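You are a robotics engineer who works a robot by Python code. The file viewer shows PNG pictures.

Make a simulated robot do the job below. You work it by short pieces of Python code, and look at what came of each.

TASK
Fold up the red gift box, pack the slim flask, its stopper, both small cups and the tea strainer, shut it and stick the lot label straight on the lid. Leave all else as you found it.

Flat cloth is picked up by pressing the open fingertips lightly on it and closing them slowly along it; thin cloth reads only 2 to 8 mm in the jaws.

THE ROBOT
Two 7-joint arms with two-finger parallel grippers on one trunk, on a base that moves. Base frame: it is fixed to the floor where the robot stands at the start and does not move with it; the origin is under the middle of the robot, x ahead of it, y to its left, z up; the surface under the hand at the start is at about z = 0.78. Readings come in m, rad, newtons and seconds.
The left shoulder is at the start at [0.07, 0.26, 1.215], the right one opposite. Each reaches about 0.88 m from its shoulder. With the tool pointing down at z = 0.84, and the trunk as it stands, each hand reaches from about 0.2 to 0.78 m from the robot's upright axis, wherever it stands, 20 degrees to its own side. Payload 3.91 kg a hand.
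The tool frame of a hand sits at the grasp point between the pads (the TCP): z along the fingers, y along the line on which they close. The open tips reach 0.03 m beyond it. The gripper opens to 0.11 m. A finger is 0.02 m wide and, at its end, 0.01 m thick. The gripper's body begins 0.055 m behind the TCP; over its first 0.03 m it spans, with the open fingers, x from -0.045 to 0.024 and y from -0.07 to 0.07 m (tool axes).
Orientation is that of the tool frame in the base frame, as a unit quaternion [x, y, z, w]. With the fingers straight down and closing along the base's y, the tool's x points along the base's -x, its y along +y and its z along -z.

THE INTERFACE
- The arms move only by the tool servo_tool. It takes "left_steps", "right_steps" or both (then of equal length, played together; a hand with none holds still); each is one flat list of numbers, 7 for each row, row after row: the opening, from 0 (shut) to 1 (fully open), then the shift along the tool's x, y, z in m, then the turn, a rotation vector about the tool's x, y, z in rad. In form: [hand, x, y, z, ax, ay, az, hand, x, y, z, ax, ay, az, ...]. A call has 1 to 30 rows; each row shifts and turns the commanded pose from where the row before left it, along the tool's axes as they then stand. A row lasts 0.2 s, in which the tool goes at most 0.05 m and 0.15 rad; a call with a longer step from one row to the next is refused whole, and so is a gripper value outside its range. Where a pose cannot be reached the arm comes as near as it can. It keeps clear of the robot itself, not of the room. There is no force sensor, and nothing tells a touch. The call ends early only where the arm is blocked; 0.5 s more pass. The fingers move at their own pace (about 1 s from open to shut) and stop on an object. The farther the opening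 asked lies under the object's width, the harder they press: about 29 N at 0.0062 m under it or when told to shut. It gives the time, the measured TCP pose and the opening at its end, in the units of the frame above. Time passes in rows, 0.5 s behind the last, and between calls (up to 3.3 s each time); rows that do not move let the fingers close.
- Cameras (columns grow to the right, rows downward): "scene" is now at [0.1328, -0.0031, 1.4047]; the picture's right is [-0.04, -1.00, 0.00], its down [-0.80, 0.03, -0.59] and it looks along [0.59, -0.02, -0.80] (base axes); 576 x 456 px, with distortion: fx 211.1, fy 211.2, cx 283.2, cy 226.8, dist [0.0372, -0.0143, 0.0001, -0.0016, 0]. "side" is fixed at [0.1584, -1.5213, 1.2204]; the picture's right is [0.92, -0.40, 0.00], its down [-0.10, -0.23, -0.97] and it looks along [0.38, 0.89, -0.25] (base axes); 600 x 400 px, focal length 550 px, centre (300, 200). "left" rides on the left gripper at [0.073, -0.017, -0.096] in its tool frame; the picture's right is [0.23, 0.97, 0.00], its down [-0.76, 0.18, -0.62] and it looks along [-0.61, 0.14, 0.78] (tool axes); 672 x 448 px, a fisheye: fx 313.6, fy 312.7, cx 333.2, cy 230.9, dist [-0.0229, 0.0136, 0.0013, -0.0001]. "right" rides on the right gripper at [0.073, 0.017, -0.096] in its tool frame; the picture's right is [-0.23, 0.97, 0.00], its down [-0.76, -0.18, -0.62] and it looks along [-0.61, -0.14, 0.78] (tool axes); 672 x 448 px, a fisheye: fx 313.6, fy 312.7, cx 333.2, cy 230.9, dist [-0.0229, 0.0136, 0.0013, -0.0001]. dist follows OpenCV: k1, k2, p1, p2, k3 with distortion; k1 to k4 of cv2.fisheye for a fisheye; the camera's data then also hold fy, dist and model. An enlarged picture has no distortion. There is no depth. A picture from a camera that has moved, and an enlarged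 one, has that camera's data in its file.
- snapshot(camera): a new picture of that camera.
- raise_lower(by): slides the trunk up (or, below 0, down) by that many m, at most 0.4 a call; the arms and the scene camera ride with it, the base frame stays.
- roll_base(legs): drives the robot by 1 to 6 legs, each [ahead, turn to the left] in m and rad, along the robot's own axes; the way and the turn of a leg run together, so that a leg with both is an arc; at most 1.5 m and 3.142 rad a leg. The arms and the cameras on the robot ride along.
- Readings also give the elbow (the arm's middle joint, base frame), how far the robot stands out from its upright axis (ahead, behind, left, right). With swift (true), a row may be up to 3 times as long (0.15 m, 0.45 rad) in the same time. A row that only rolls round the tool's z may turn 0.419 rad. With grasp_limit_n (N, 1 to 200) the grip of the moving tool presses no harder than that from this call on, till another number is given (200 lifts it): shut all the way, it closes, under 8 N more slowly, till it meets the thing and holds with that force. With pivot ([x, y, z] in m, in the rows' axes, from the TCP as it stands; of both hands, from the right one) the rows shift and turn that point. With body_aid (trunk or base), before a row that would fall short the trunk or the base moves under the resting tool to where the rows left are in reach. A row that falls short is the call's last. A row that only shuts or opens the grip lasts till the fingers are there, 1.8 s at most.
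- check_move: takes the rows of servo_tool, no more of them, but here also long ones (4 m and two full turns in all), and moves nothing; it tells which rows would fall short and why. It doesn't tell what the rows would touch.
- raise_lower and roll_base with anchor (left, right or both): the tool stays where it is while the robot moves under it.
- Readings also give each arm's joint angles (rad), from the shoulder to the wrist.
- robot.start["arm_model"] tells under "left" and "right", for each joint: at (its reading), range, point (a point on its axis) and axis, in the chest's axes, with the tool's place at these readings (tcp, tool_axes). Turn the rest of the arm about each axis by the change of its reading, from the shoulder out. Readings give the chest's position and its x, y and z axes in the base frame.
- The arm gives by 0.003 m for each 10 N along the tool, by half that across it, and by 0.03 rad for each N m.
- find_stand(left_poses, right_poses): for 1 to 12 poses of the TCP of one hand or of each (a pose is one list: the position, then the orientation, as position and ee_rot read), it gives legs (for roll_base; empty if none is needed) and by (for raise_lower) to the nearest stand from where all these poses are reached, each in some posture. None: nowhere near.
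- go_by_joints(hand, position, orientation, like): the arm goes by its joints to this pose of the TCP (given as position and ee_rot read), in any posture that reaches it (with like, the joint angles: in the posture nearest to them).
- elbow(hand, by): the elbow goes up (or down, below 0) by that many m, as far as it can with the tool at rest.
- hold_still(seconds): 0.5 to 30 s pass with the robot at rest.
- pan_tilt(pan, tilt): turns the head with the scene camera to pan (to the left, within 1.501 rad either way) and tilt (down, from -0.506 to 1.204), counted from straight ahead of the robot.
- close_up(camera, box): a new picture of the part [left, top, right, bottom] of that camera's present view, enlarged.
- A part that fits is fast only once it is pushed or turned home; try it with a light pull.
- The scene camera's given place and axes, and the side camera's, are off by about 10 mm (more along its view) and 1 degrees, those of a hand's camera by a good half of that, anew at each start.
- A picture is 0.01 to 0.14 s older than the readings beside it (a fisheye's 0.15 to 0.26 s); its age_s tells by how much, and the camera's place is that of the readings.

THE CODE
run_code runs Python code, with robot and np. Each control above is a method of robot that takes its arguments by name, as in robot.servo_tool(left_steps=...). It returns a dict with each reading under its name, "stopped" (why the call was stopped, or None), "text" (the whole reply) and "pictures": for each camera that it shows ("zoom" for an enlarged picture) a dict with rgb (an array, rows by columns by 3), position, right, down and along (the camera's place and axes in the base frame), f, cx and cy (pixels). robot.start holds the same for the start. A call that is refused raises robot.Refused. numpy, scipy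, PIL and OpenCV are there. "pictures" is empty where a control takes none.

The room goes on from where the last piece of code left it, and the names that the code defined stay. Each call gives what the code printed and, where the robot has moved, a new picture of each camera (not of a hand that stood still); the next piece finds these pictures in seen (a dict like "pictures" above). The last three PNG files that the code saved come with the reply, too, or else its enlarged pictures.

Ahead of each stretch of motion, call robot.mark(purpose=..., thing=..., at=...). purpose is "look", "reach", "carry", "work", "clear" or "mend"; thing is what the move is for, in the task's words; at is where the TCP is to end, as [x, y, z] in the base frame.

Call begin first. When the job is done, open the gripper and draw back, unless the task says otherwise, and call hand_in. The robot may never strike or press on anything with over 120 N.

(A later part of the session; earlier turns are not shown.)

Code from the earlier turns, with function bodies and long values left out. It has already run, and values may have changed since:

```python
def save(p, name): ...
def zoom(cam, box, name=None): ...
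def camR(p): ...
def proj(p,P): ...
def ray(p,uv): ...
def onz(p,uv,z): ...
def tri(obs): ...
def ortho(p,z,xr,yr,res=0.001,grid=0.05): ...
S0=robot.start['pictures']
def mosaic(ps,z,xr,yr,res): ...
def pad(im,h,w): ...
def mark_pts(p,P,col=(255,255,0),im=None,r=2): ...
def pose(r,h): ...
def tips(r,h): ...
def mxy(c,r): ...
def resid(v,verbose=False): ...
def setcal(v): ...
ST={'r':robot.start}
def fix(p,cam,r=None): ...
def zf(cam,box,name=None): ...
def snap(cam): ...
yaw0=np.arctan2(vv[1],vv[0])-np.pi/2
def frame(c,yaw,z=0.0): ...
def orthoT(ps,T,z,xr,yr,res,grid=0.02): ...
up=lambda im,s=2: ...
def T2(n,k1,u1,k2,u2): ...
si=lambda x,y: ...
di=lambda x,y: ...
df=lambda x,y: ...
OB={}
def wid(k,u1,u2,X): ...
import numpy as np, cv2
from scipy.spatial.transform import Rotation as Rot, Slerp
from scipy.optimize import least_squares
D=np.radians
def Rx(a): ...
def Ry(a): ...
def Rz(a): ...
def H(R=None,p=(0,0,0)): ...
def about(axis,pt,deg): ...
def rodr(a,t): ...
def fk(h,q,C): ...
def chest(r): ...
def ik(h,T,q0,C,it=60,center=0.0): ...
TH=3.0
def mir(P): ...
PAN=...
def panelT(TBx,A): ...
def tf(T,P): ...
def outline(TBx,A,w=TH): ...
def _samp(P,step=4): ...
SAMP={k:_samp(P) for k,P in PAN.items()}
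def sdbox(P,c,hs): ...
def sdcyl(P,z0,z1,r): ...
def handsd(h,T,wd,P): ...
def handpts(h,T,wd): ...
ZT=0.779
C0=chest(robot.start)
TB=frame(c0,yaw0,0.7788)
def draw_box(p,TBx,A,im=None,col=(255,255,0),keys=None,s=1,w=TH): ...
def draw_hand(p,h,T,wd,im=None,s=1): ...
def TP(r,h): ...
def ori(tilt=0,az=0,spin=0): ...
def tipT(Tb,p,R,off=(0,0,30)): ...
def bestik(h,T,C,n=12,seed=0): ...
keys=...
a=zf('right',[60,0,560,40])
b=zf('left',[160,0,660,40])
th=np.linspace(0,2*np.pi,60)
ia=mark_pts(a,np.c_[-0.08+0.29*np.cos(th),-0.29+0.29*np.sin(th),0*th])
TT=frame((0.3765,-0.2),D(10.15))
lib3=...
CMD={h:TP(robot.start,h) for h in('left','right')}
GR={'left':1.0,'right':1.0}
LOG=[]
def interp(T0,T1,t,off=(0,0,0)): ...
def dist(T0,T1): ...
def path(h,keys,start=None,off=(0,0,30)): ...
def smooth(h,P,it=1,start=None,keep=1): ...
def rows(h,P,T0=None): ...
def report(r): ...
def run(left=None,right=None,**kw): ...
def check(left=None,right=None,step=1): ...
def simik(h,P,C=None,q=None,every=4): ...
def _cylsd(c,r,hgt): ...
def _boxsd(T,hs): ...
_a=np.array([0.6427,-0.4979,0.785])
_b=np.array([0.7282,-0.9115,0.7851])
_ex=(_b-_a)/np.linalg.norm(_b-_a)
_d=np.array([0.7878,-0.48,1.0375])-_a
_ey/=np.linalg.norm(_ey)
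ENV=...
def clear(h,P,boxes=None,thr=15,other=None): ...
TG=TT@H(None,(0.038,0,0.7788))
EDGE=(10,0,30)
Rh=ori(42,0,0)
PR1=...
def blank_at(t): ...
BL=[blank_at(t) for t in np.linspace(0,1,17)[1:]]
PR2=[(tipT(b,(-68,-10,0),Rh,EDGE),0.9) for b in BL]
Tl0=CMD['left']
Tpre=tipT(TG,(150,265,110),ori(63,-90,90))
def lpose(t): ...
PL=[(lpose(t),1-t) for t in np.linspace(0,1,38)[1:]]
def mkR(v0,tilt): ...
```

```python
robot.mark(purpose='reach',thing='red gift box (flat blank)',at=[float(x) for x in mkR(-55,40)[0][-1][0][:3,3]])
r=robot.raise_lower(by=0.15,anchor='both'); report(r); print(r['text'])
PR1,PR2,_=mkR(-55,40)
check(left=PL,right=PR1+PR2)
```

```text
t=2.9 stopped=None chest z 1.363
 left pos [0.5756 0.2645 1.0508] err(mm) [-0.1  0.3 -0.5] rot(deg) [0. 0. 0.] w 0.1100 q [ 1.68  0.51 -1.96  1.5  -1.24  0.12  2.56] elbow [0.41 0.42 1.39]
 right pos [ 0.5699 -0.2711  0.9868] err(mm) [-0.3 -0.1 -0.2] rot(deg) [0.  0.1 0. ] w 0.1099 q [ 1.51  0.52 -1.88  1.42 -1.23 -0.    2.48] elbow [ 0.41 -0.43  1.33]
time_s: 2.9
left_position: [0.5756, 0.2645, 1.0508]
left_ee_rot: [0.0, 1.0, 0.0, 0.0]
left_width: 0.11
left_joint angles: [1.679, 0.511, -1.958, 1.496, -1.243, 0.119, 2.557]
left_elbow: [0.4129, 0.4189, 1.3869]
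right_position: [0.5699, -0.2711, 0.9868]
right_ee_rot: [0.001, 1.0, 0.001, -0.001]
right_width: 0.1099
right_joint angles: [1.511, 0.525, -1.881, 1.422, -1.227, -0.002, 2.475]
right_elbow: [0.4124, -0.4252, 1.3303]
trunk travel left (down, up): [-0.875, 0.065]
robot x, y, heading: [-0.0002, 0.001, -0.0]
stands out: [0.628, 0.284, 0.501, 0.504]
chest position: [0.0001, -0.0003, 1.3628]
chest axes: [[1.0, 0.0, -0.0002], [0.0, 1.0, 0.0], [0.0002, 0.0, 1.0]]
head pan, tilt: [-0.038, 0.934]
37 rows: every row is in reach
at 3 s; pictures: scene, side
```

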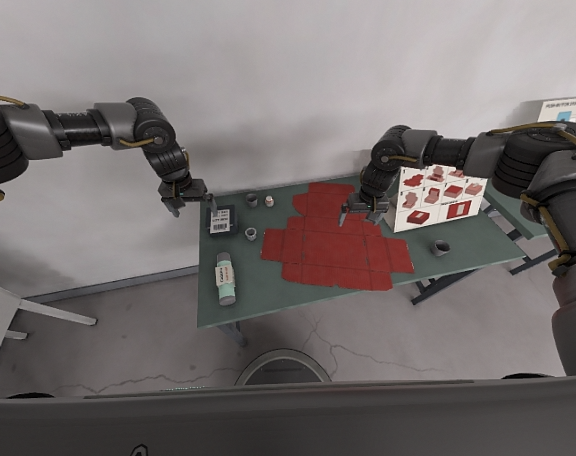

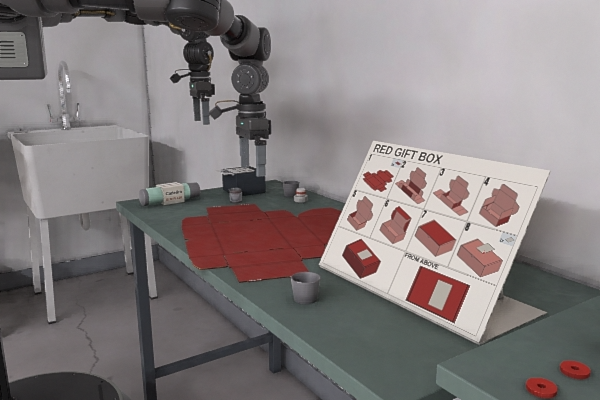

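```python
n1=len(PR1)
r=run(left=PL[:n1],right=PR1)
def inbox(Tb,h,off=(0,0,30),r=None): return tf(np.linalg.inv(Tb),tf(TP(r or ST['r'],h),np.array(off)/1e3))*1e3
print(inbox(TB,'right',EDGE))
a=zf('side',[170,180,330,300]); save(draw_box(a,TB,{},s=2),'a.png')
```

```text
t=6.6 stopped=None chest z 1.365
 left pos [0.5483 0.206  1.0262] err(mm) [-0.8  0.1 -0.6] rot(deg) [-0.2  0.1  0. ] w 0.0650 q [ 1.73  0.44 -2.14  1.64 -0.96  0.14  0.93] elbow [0.42 0.4  1.4 ]
 right pos [ 0.4837 -0.2719  0.8133] err(mm) [-0.4 -1.9  5.1] rot(deg) [-0.  -0.1 -0.1] w 0.0989 q [ 1.03  0.64 -2.2   1.7   0.05 -1.08  2.13] elbow [ 0.34 -0.47  1.18]
[-68.1321 -56.9269   5.1119]
at 7 s; pictures: scene, right, left, side, a.png
```

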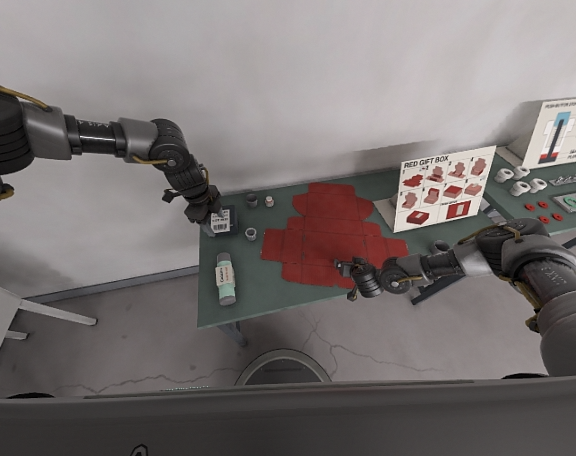

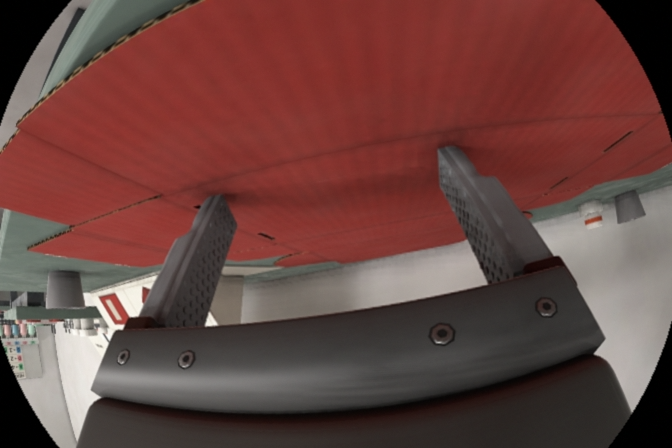

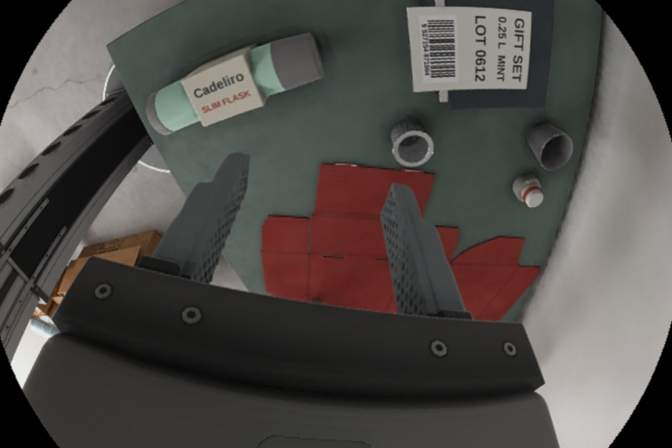

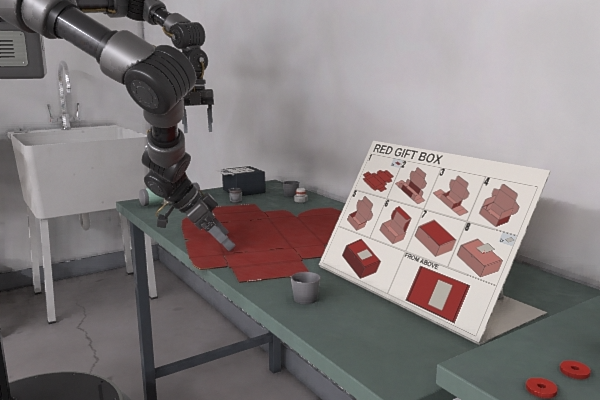

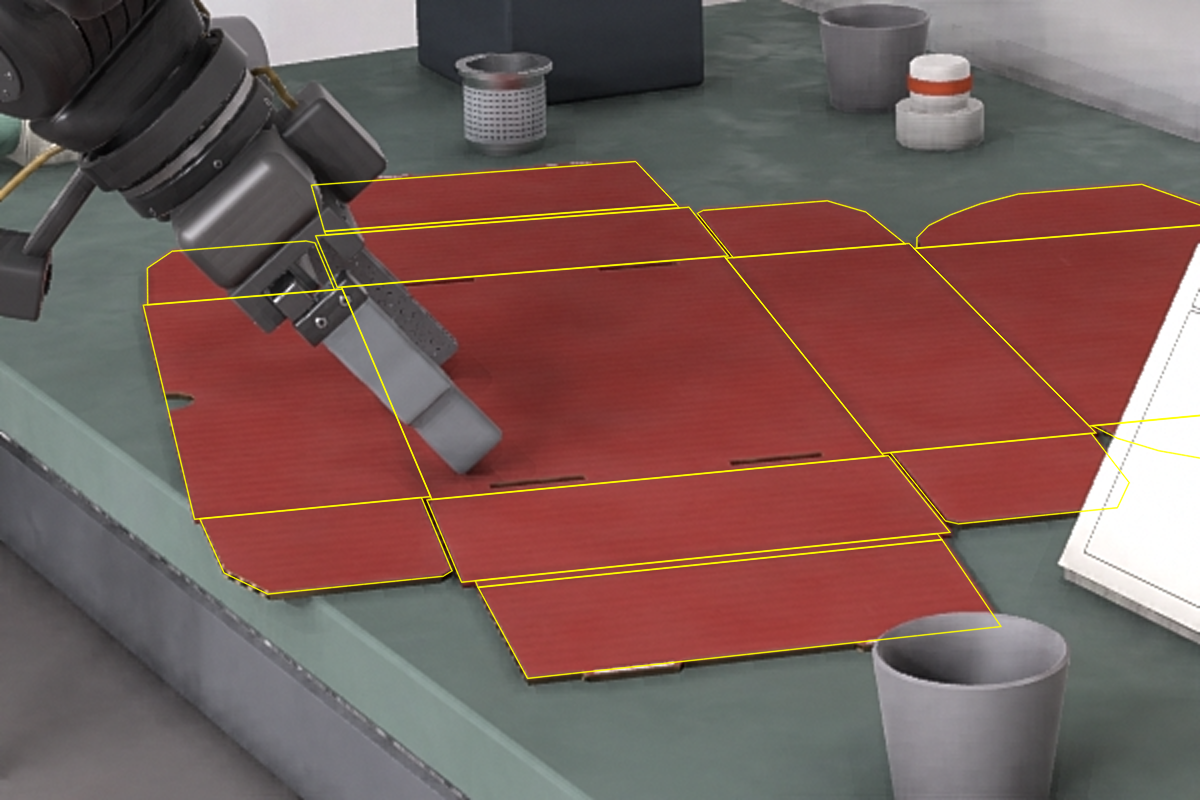

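```python
rr=robot.snapshot(camera='left'); print(rr.keys(), rr['text'])
print(seen['right']['position'], r['pictures']['right']['position'], seen['left']['position'], r['pictures']['left']['position'])
def campose_tool(p,h): 
    # tool pose from a hand camera's given (uncorrected) pose
    T0=TP(robot.start,h); Cc=H(camR(S0[h]).T,S0[h]['position']); return H(camR(p).T,p['position'])@np.linalg.inv(Cc)@T0
for h in('left','right'): print(campose_tool(seen[h],h)[:3,3], TP(r,h)[:3,3])
Z2={'scene':[zf('scene',b) for b in ([250,200,350,290],[330,200,430,290],[280,170,390,245])],
 'left':[zf('left',b) for b in ([250,150,450,330],[400,200,560,340])]}
M2={k:orthoT(v,TB,0.003,(-0.18,0.42),(-0.32,0.32),0.0005) for k,v in Z2.items()}
for k in M2:
    for P in PAN.values():
        cv2.polylines(M2[k],[np.round(np.c_[(320-np.array(P)[:,1])*2,(420-np.array(P)[:,0])*2]).astype(np.int32)],True,(255,255,0),1)
save(M2['scene'],'a.png'); save(M2['left'][:,:700],'b.png')
a=zf('right',[160,150,300,270]); b=zf('right',[400,100,540,220])
def slots(Tb,w=3): return [tf(Tb,np.array([[su*43+du,sv*126.5+dv,w] for du,dv in((-17,-2.4),(-17,2.4),(17,2.4),(17,-2.4))])/1e3) for su in(-1,1) for sv in(-1,1)]
save(np.hstack([mark_pts(q,np.vstack(slots(TB)),(0,255,0),draw_box(q,TB,{})) for q in(a,b)]),'c.png')
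```

```text
dict_keys(['stopped', 'text', 'taken', 'pictures']) taken
Traceback (most recent call last):
  File "code18", line 3, in <module>
    print(seen['right']['position'], r['pictures']['right']['position'], seen['left']['position'], r['pictures']['left']['position'])
                                     ~~~~~~~~~~~~~^^^^^^^^^
KeyError: 'right'
at 7 s; pictures: none, as the robot has not moved
```

```python
def campose_tool(p,h): 
    T0=TP(robot.start,h); Cc=H(camR(S0[h]).T,S0[h]['position']); return H(camR(p).T,p['position'])@np.linalg.inv(Cc)@T0
for h in('left','right'): print(campose_tool(seen[h],h)[:3,3], TP(r,h)[:3,3], campose_tool(robot.snapshot(camera=h)['pictures'][h],h)[:3,3])
Z2={'scene':[zf('scene',b) for b in ([250,200,350,290],[330,200,430,290],[280,170,390,245])],
 'left':[zf('left',b) for b in ([250,150,450,330],[400,200,560,340])]}
M2={k:orthoT(v,TB,0.003,(-0.18,0.42),(-0.32,0.32),0.0005) for k,v in Z2.items()}
for k in M2:
    for P in PAN.values():
        cv2.polylines(M2[k],[np.round(np.c_[(320-np.array(P)[:,1])*2,(420-np.array(P)[:,0])*2]).astype(np.int32)],True,(255,255,0),1)
save(M2['scene'],'a.png'); save(M2['left'][:,:700],'b.png')
a=zf('right',[160,150,300,270]); b=zf('right',[400,100,540,220])
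def slots(Tb,w=3): return [tf(Tb,np.array([[su*43+du,sv*126.5+dv,w] for du,dv in((-17,-2.4),(-17,2.4),(17,2.4),(17,-2.4))])/1e3) for su in(-1,1) for sv in(-1,1)]
save(np.hstack([mark_pts(q,np.vstack(slots(TB)),(0,255,0),draw_box(q,TB,{})) for q in(a,b)]),'c.png')
```

```text
[0.5488 0.2051 1.0267] [0.5483 0.206  1.0262] [0.5488 0.2051 1.0267]
[ 0.4831 -0.2712  0.8119] [ 0.4837 -0.2719  0.8133] [ 0.4831 -0.2712  0.8119]
at 7 s; pictures: a.png, b.png, c.png
```

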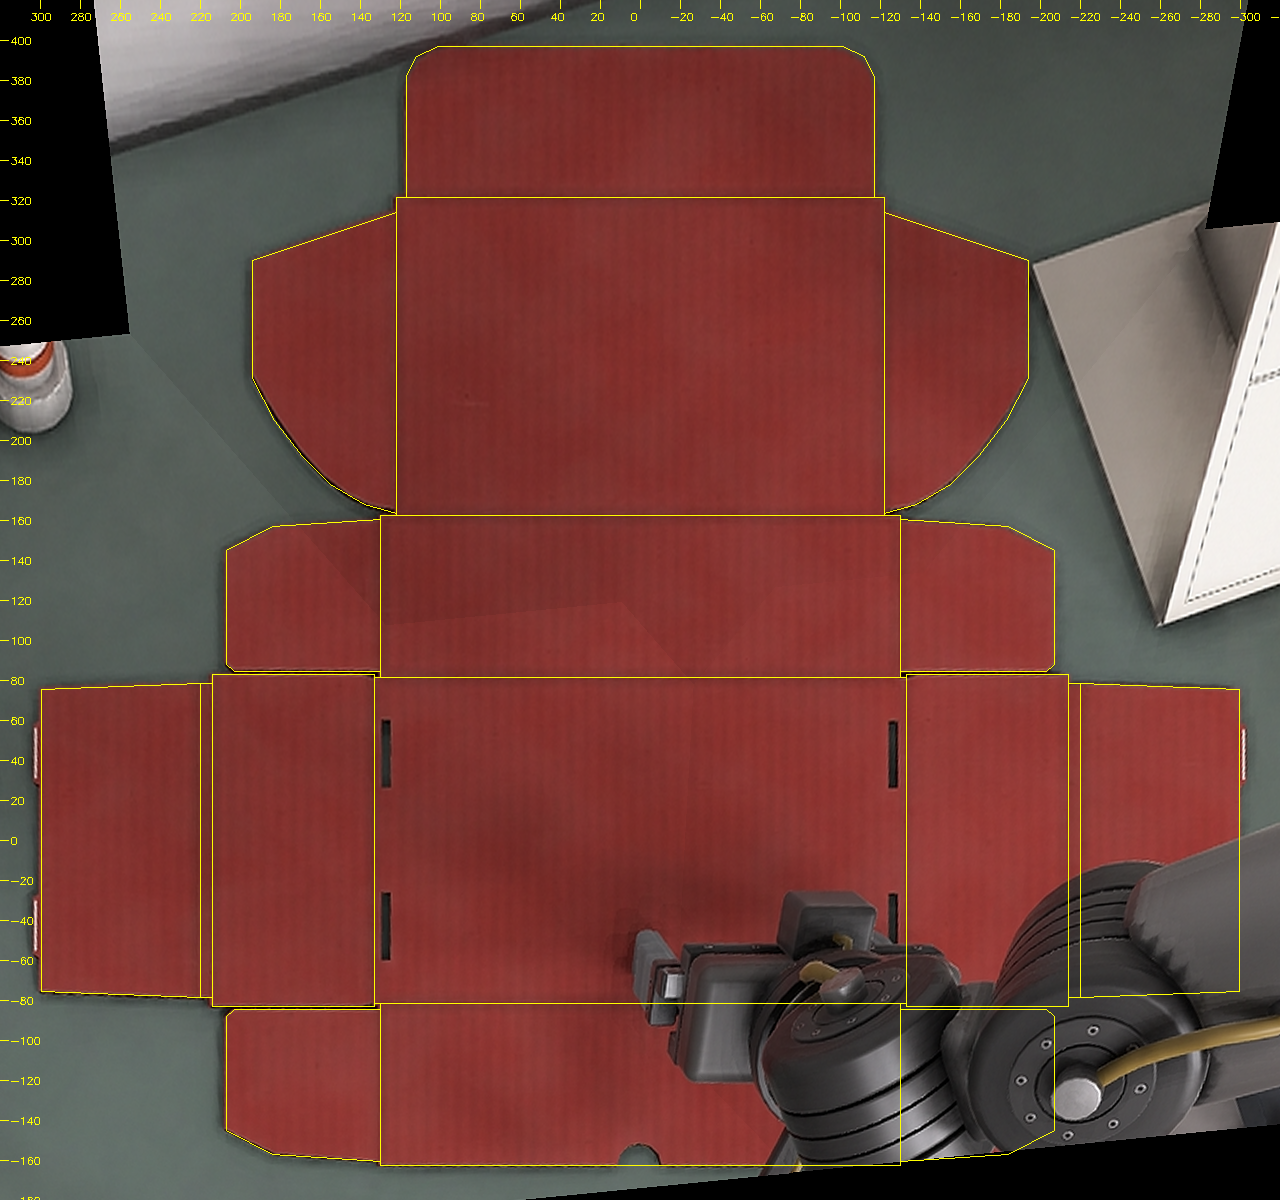

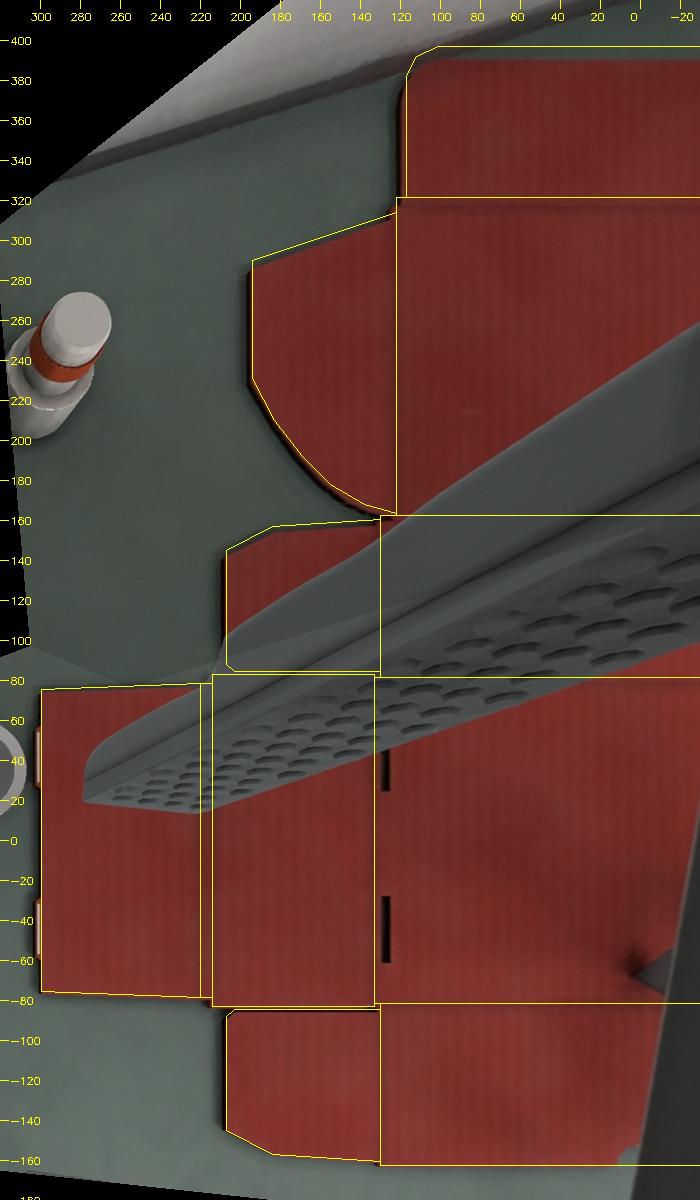

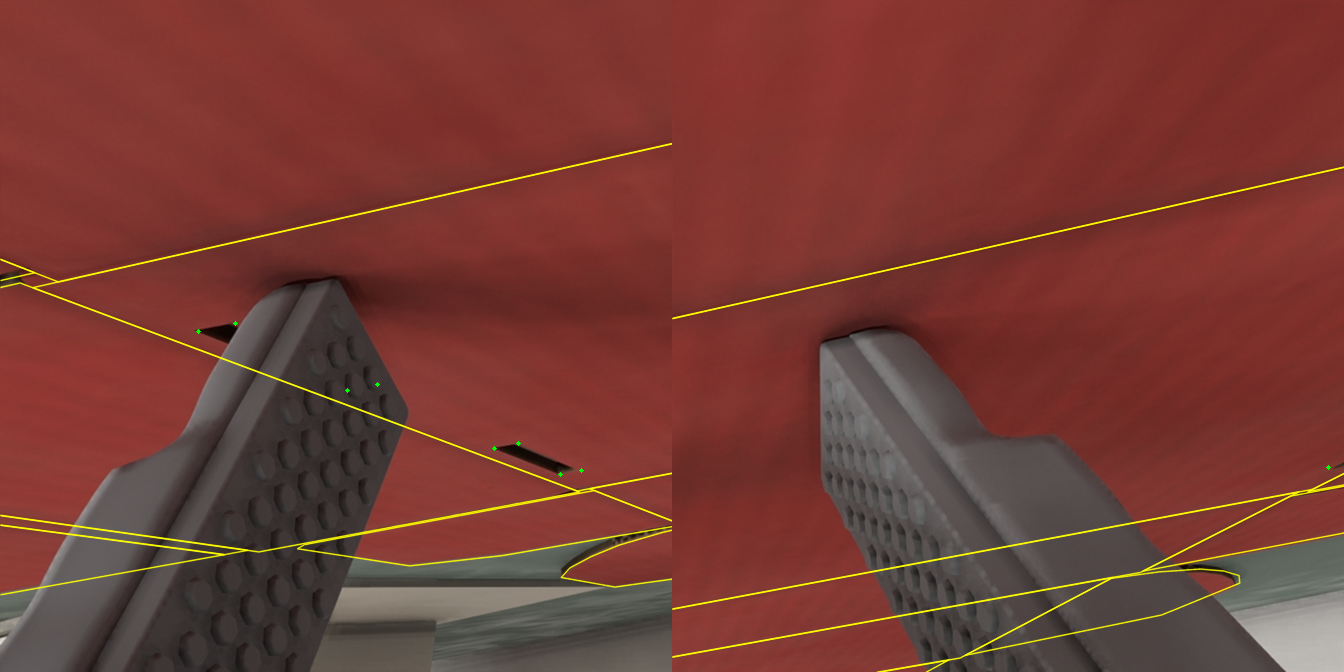

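```python
robot.mark(purpose='work',thing='red gift box: slide the blank to the table edge',at=[float(x) for x in PR2[-1][0][:3,3]])
r=run(left=PL[n1:],right=PR2)
def truepose(h): return campose_tool(robot.snapshot(camera=h)['pictures'][h],h)
def tipin(Tb,h,off=(0,0,30)): return tf(np.linalg.inv(Tb),tf(truepose(h),np.array(off)/1e3))*1e3
print(inbox(TG,'right',EDGE),tipin(TG,'right',EDGE))
a=zf('side',[110,160,340,320]); save(draw_box(a,TG,{},s=2),'a.png')
b=zf('scene',[220,200,420,350]); save(draw_box(b,TG,{},s=2),'b.png')
```

```text
t=11.4 stopped=None chest z 1.367
 left pos [0.5089 0.1204 0.9016] err(mm) [-1.2  0.1 -0.8] rot(deg) [ 0.1  0.  -0.1] w 0.0000 q [ 1.13  0.62 -2.14  1.44  0.22  0.36 -2.1 ] elbow [0.36 0.46 1.21]
 right pos [ 0.3457 -0.2629  0.8097] err(mm) [ 0.5 -1.4  1.5] rot(deg) [-0.2 -0.4 -0.1] w 0.0990 q [ 0.62  0.8  -2.14  1.92  0.92 -0.9   1.02] elbow [ 0.22 -0.51  1.13]
[-67.5876 -56.6485   1.5678] [-68.3091 -55.4629   1.5855]
at 11 s; pictures: scene, right, left, side, a.png, b.png
```

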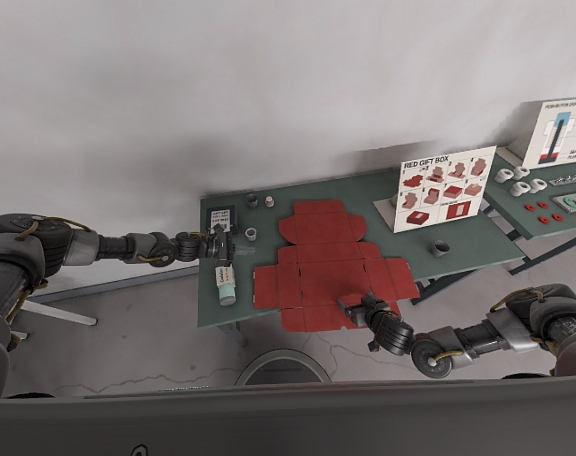

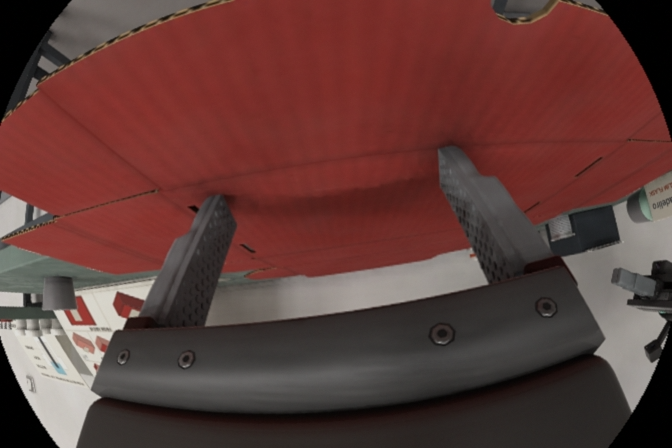

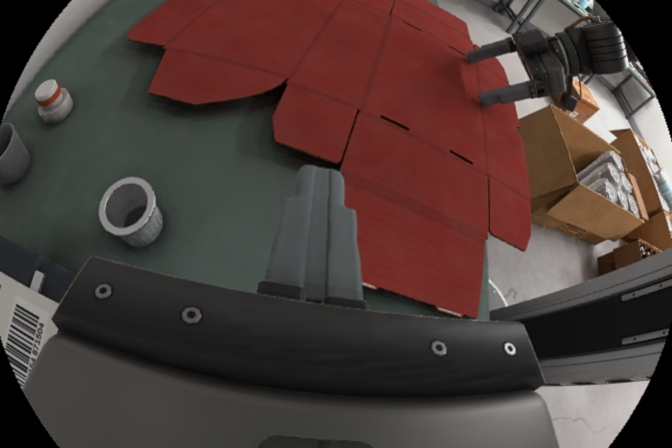

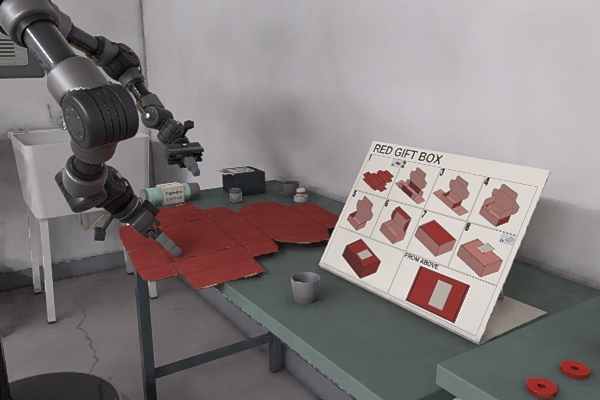

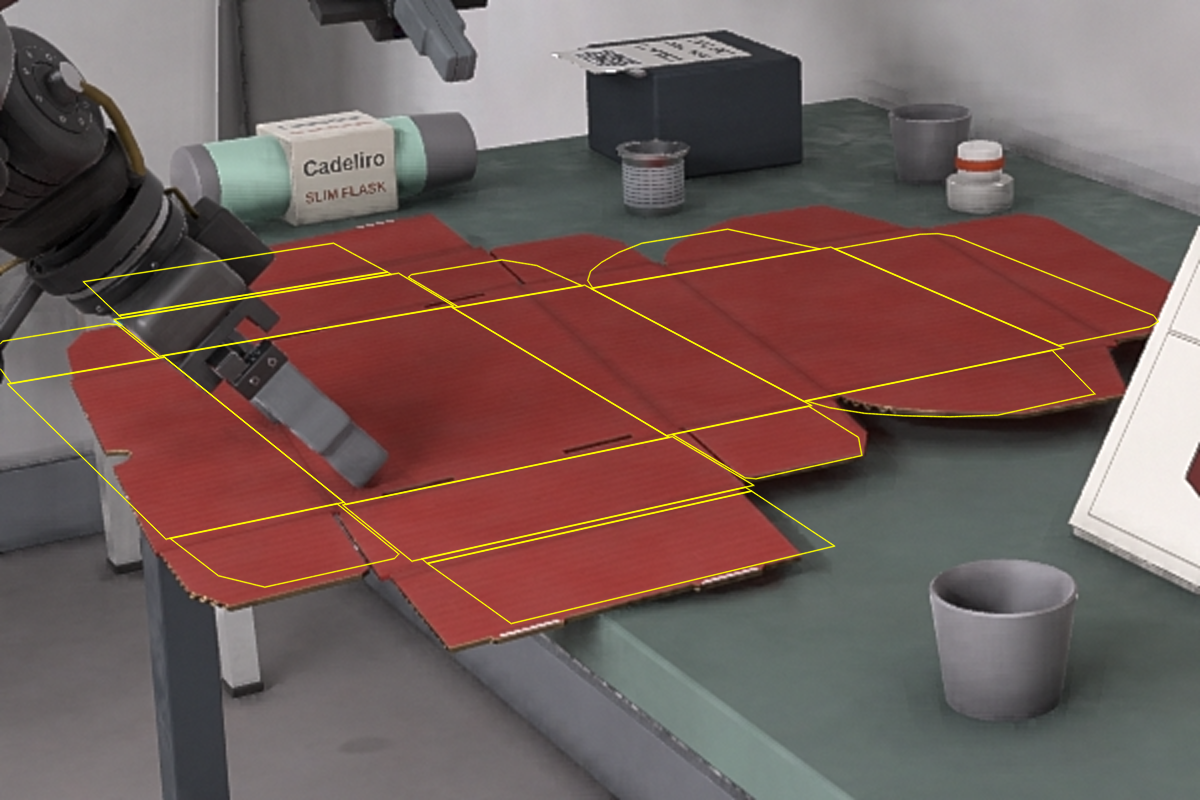

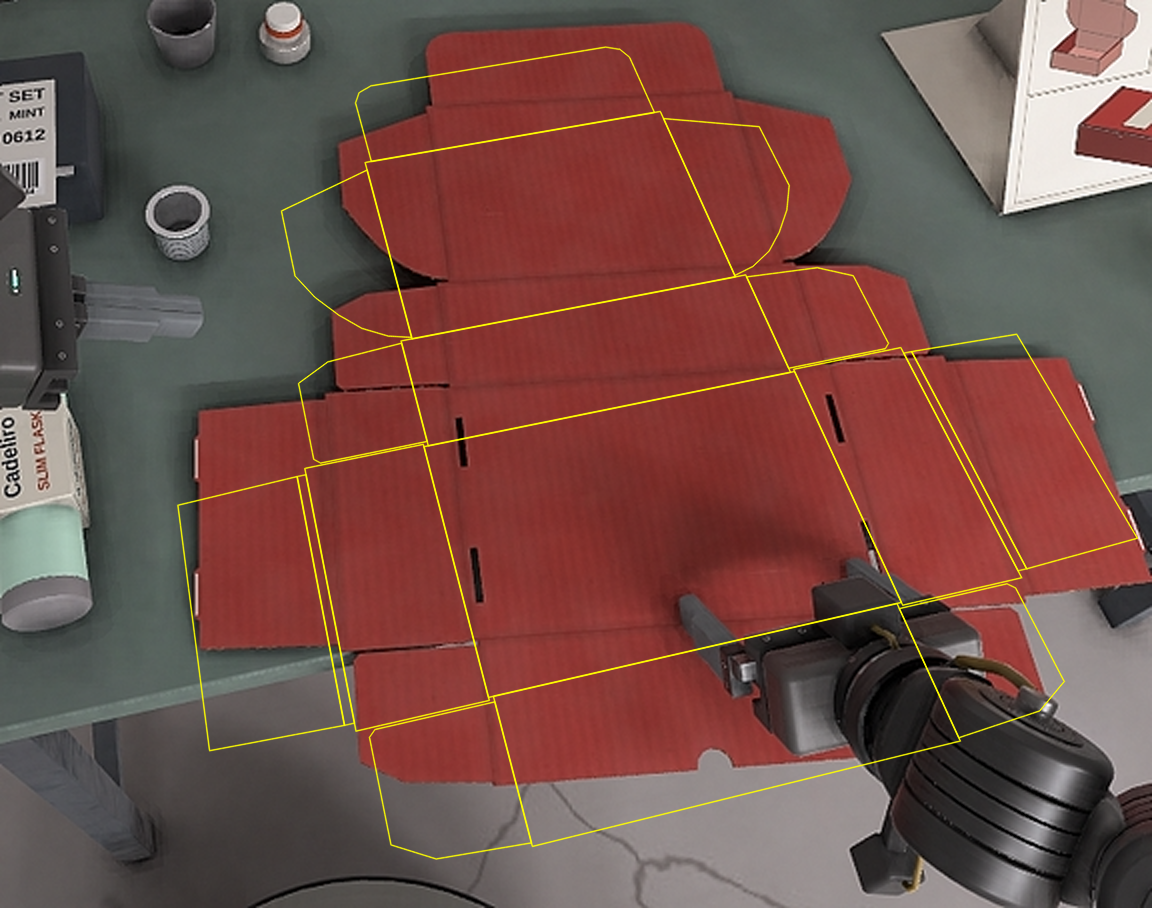

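```python
def fitbox(obs,Tb0,A0,free,mode='plane',verbose=True,prior=0.0):
    "obs: (panel,(u,v[,w]),picture,(px,py),scale)"
    nb={'plane':3,'full':6,'none':0}[mode]
    def un(x):
        A=dict(A0)
        for i,k in enumerate(free):
            for kk in k.split('+'): A[kk]=x[nb+i]
        if mode=='plane': Tb=Tb0@H(Rz(x[2]),(x[0]/1e3,x[1]/1e3,0))
        elif mode=='full': Tb=Tb0@H(Rot.from_rotvec(D(x[3:6])).as_matrix(),x[:3]/1e3)
        else: Tb=Tb0
        return Tb,A
    x0=np.r_[np.zeros(nb),[A0.get(k.split('+')[0],0) for k in free]]
    def res(x):
        PT=panelT(*un(x)); out=[]
        for n,pt,p,uv,s in obs:
            X=tf(PT[n],np.array(list(pt)+[TH]*(3-len(pt)))/1e3)-p['position']; d=ray(p,(np.array(uv)+0.5)/s-0.5)[0]; out+=list((X-d*(d@X))*1e3)
        return np.r_[out,1e-3*(x-x0)]
    s=least_squares(res,x0,loss='soft_l1'); Tb,A=un(s.x)
    if verbose:
        print('resid mm',np.round(np.linalg.norm(res(s.x)[:3*len(obs)].reshape(-1,3),axis=1),1))
        L=np.linalg.inv(TT)@Tb; print('in table frame (mm)',np.round(L[:3,3]*1e3,1),'yaw,pitch,roll',np.round(Rot.from_matrix(L[:3,:3]).as_euler('ZYX',degrees=True),2),{k:round(float(v),1) for k,v in A.items()})
    return Tb,A
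obs=[('IL',(75.5,299.5),b,(199,410),2),('IL',(-75.5,299.5),b,(200,647),2),('IR',(75.5,-299.5),b,(1064,359),2),('IR',(-75.5,-299.5),b,(1148,583),2),
('floor',(43,126.5),b,(461,442),2),('floor',(-43,126.5),b,(476.5,575),2),('floor',(43,-126.5),b,(835,418),2),('lid',(321.5,122),b,(427,107),2),('lid',(321.5,-122),b,(733,98),2),
('DL',(290,194),b,(339,142),2),('DR',(290,-194),b,(833,118),2),('F',(-162.3,130),b,(495,785),2),('FL',(-145,207),b,(360,763),2),('BL',(145,207),b,(332,313),2),('BR',(145,-207),b,(908,279),2),
('IR',(-75.5,-299.5),a,(449,648),2),('IR',(75.5,-299.5),a,(797,555),2),('IL',(75.5,299.5),a,(431,215),2),('floor',(43,-126.5),a,(598,444),2),('floor',(43,126.5),a,(455,300),2),('DR',(290,-194),a,(1123,395),2),('FR',(-145,-207),a,(226,604),2),('F',(-162.3,-130),a,(170,565),2)][:-1]
T1,A1=fitbox(obs,TG,{},['B','lid','F','SL+SR'],'full')
save(draw_box(a,T1,A1,s=2),'a.png'); save(draw_box(b,T1,A1,s=2),'b.png')
print({k:np.round((P[:,2].min()-ZT)*1e3,1) for k,P in outline(T1,A1,0).items()})
```

```text
resid mm [1.  0.9 1.1 1.5 0.5 0.2 0.7 0.5 4.9 1.  1.9 0.4 0.4 1.9 1.8 1.3 0.3 1.2 0.9 0.1 1.9 0.1]
in table frame (mm) [ 52.7 -10.2 783.8] yaw,pitch,roll [-8.15 -5.38  0.68] {'B': -3.1, 'lid': -1.1, 'F': 1.9, 'SL': -0.3, 'SR': -0.3}
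{'floor': np.float64(-4.4), 'F': np.float64(-9.4), 'B': np.float64(10.8), 'FL': np.float64(-6.2), 'FR': np.float64(-9.7), 'BL': np.float64(14.0), 'BR': np.float64(10.1), 'lid': np.float64(14.1), 'DL': np.float64(17.0), 'DR': np.float64(14.0), 'T': np.float64(17.3), 'SL': np.float64(-1.5), 'ML': np.float64(-0.4), 'IL': np.float64(-0.4), 'SR': np.float64(-5.9), 'MR': np.float64(-5.6), 'IR': np.float64(-6.6)}
at 11 s; pictures: a.png, b.png
```

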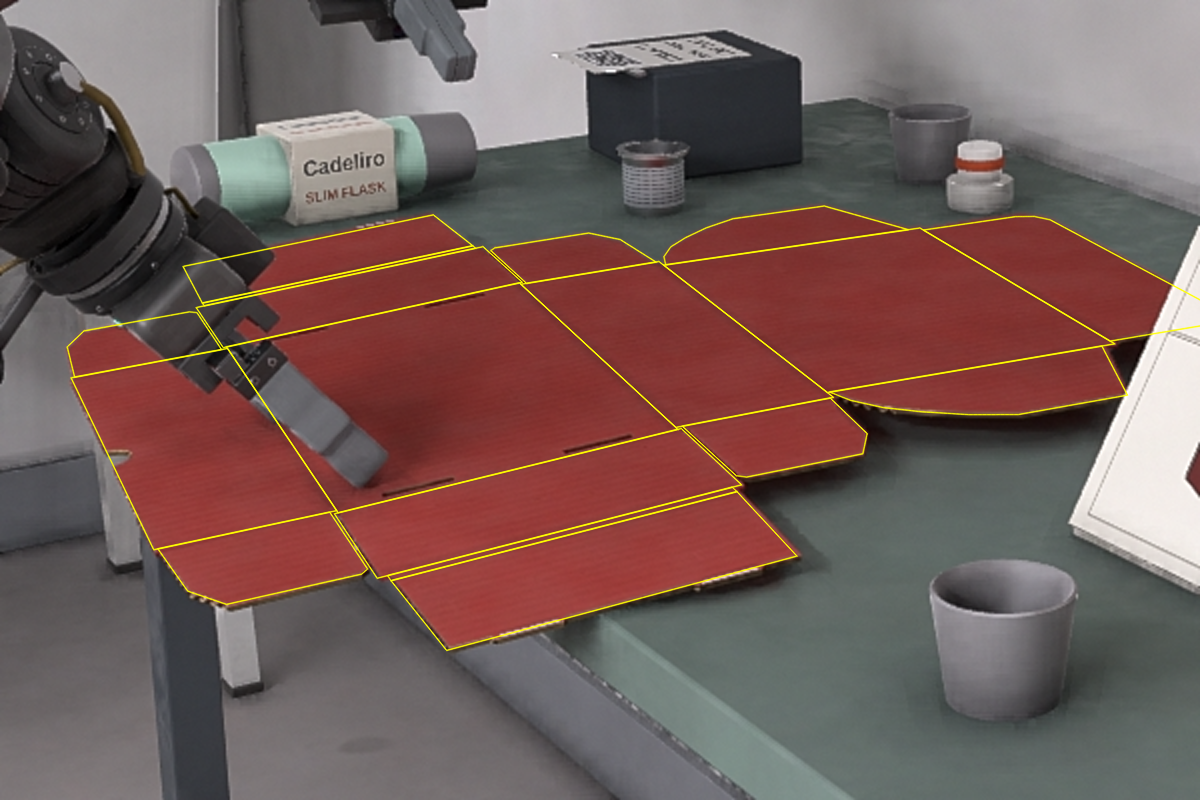

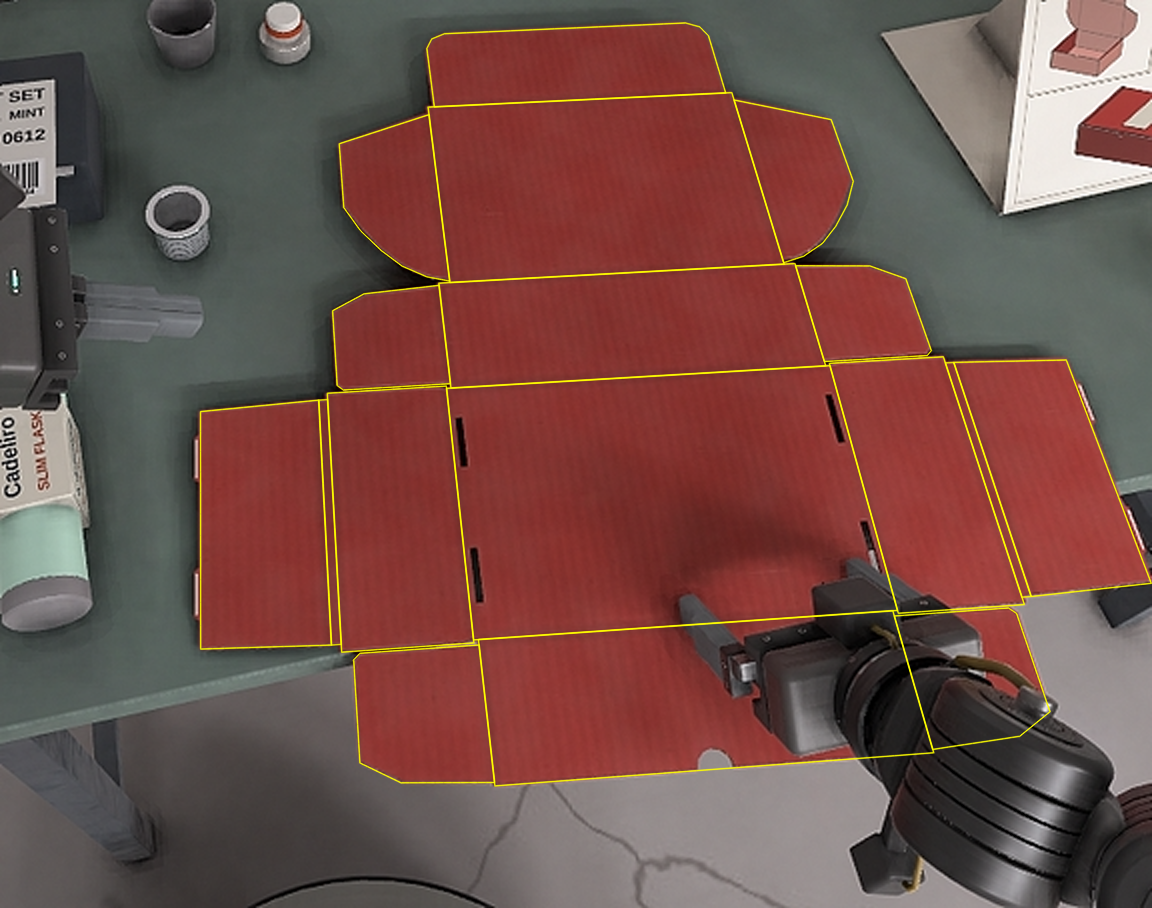

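```python
T1f=TT@H(Rz(-8.15),(0.0531,-0.0102,0.7788))
def tipped(Tb,deg): return TT@about((0,-1,0),(0,0,0.7788),deg)@np.linalg.inv(TT)@Tb
Rh=ori(40,0,0)
PR=path('right',[(tipT(TG,(-66.8,-55,-7.3),Rh,EDGE),None,-6)])
RL=ori(70,-90,90)
PLa=path('left',[(tipT(T1f,(140,245,45),RL),0,14),(tipT(T1f,(140,235,22),RL),0,9)])
PLb=path('left',[(tipT(T1f,(140,122,19),RL),0,14)],start=PLa[-1])
bx=(tipped(T1f,19.5),{'B':-3,'lid':-1})
clear('left',PLa+PLb,bx); clear('right',PR[-1:],bx)
check(left=PLa+PLb,right=PR)
robot.mark(purpose='work',thing='red gift box: tip the blank over the table edge to get under the back wall',at=[float(x) for x in PR[-1][0][:3,3]])
r=run(left=PLa,right=PR)
a=zf('side',[110,140,340,310]); save(draw_box(a,*bx,s=2),'a.png')
b=zf('scene',[220,190,420,350]); save(draw_box(b,*bx,s=2),'b.png')
```

```text
left gaps: {'body/flask': (-4.7, 6), 'wrist/flask': (-9.0, 11), 'body/disp': (-1.1, 6), 'body/strainer': (-12.2, 14), 'f+/table': (9.4, 18), 'f-/table': (9.4, 18), 'body/table': (5.6, 18), 'body/IL': (-0.3, 18), 'f+/BL': (6.9, 18), 'body/BL': (-10.7, 18), 'body/SL': (-4.7, 18), 'body/ML': (-0.4, 17), 'f-/BL': (11.3, 18)}
right gaps: {'f+/table': (14.5, 0), 'f-/table': (14.5, 0), 'f+/floor': (0.1, 0), 'f-/floor': (-0.0, 0), 'f+/F': (-0.2, 0), 'f-/F': (11.0, 0)}
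19 rows: left hand would fall short: row 14, 16, 18 (row 14: the arm is stretched; short by 0.006 m and 0.0 rad; the last pose is in reach with the trunk moved by -0.1 m; with body_aid the robot looks for a place from which the rows are in reach)
t=13.8 stopped=None chest z 1.364
 left pos [0.5604 0.0656 0.8122] err(mm) [-0.9 -1.6  1.1] rot(deg) [-0.2  0.2  0.1] w 0.0000 q [ 0.8   0.1  -1.88  0.27  0.21  1.12 -2.13] elbow [0.34 0.27 1.09]
 right pos [ 0.3451 -0.2624  0.8011] err(mm) [-1.3 -1.1  0.2] rot(deg) [-0.2 -0.3 -0.1] w 0.0989 q [ 0.61  0.8  -2.14  1.89  0.9  -0.89  1.04] elbow [ 0.22 -0.51  1.12]
at 14 s; pictures: scene, right, left, side, a.png, b.png
```

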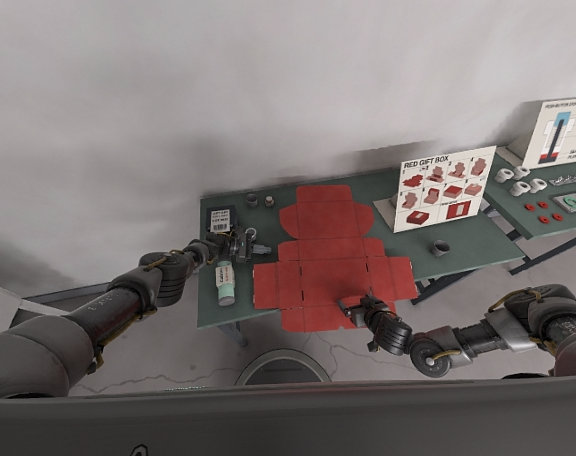

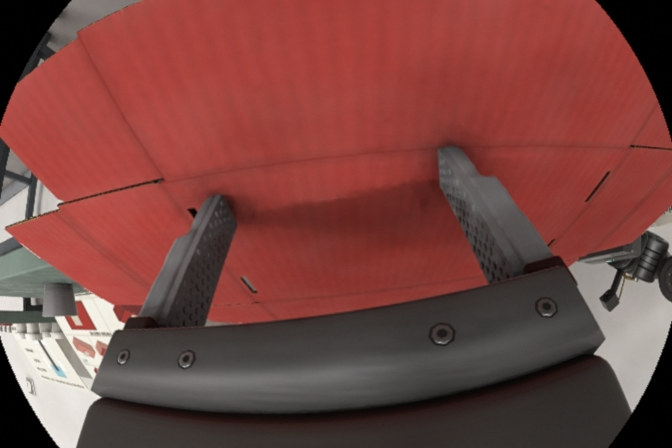

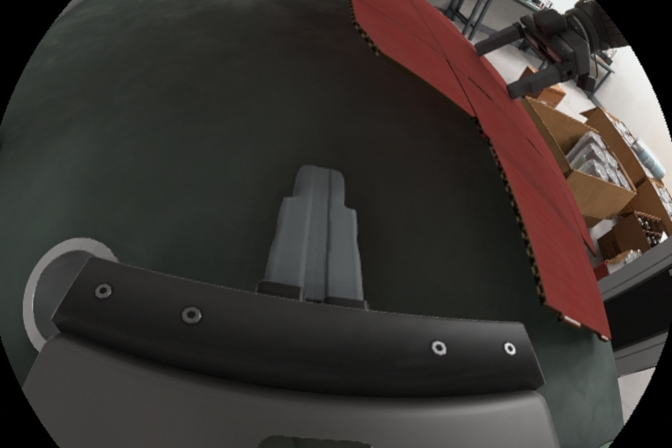

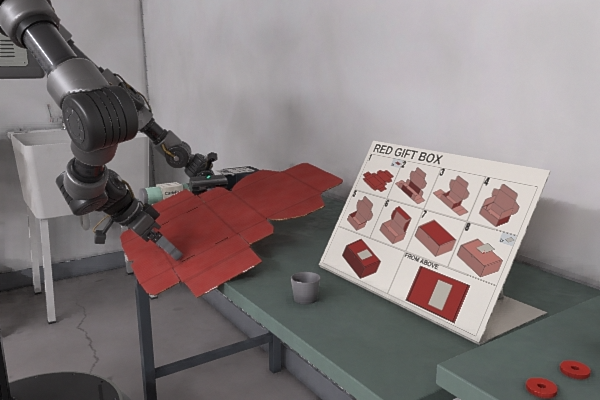

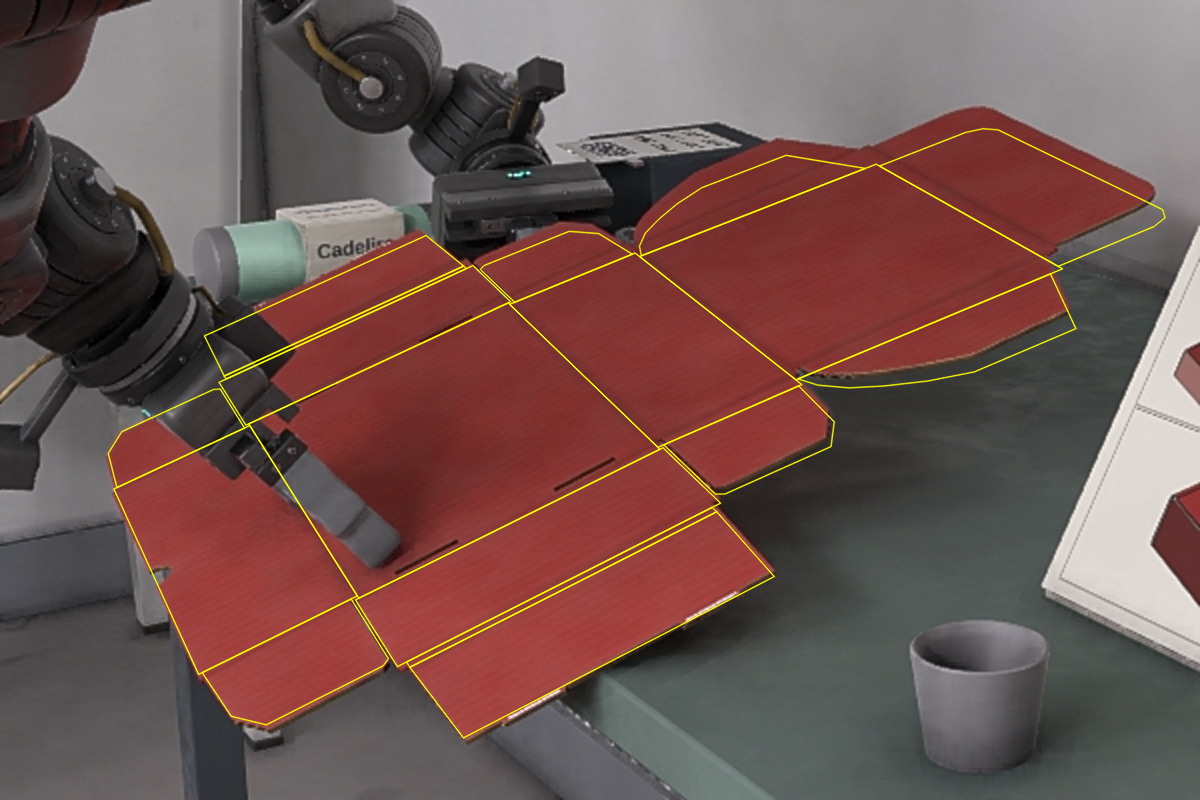

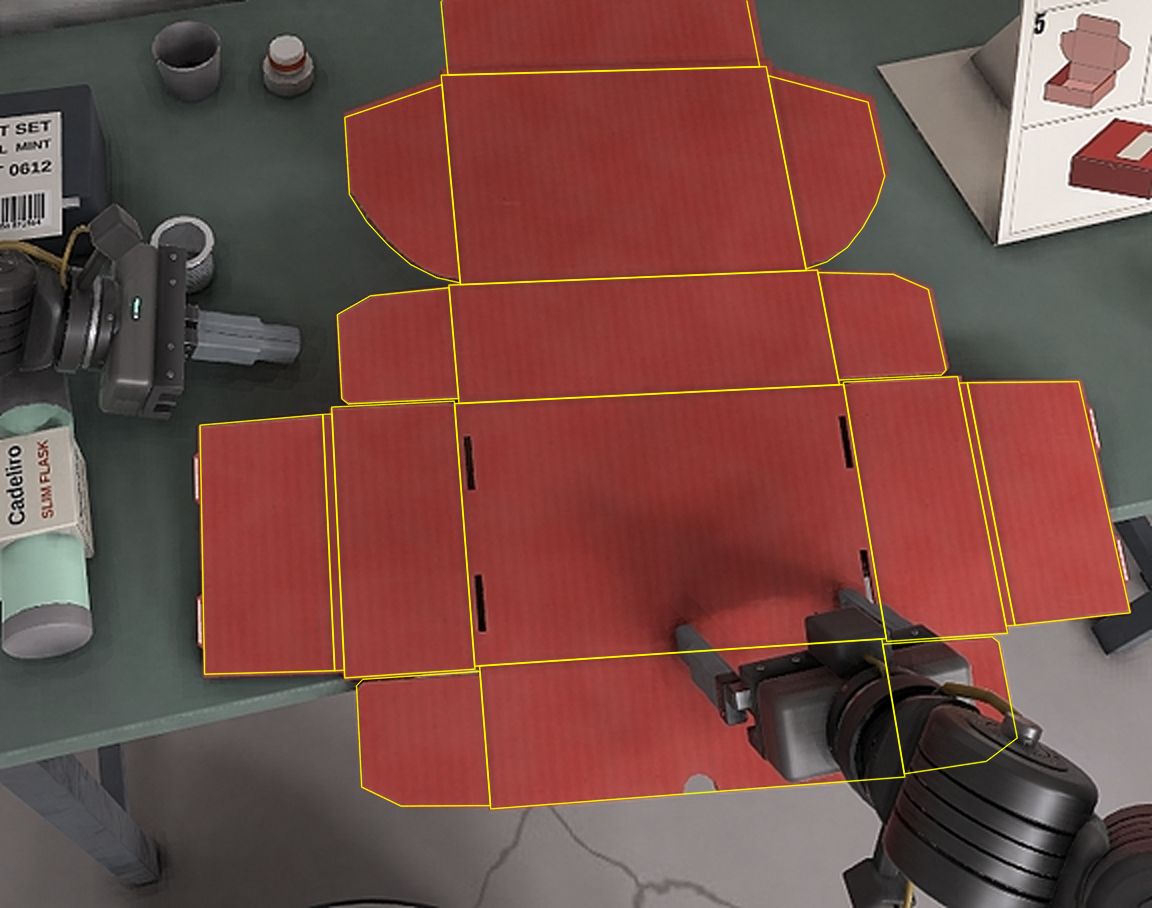

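```python
def circ(c,r,z,n=24):
    t=np.linspace(0,2*np.pi,n,endpoint=False); return np.c_[c[0]+r*np.cos(t),c[1]+r*np.sin(t),np.full(n,z)]
SLV=np.array([[0.4235,0.171,0.8346],[0.4898,0.185,0.8345],[0.4116,0.2242,0.8349],[0.4785,0.2391,0.8346]])
def items_pts(): return np.vstack([circ(OB['strainer'],0.0233,0.8202),circ(OB['cup1'],0.0277,0.8235),circ(OB['stopper'],0.0143,0.8193),SLV]+[OB[k][None] for k in('lab_nl','lab_nr','lab_fl','lab_fr')])
c=zf('scene',[185,195,305,310]); d=zf('side',[130,140,280,230])
im=up(c['rgb']); 
for u in (proj(c,items_pts())+0.5)*2-0.5: cv2.circle(im,(int(u[0]),int(u[1])),2,(255,255,0),-1)
save(im,'a.png')
im=up(d['rgb']); 
for u in (proj(d,items_pts())+0.5)*2-0.5: cv2.circle(im,(int(u[0]),int(u[1])),2,(255,255,0),-1)
save(im,'b.png')
```

```text
at 14 s; pictures: a.png, b.png
```

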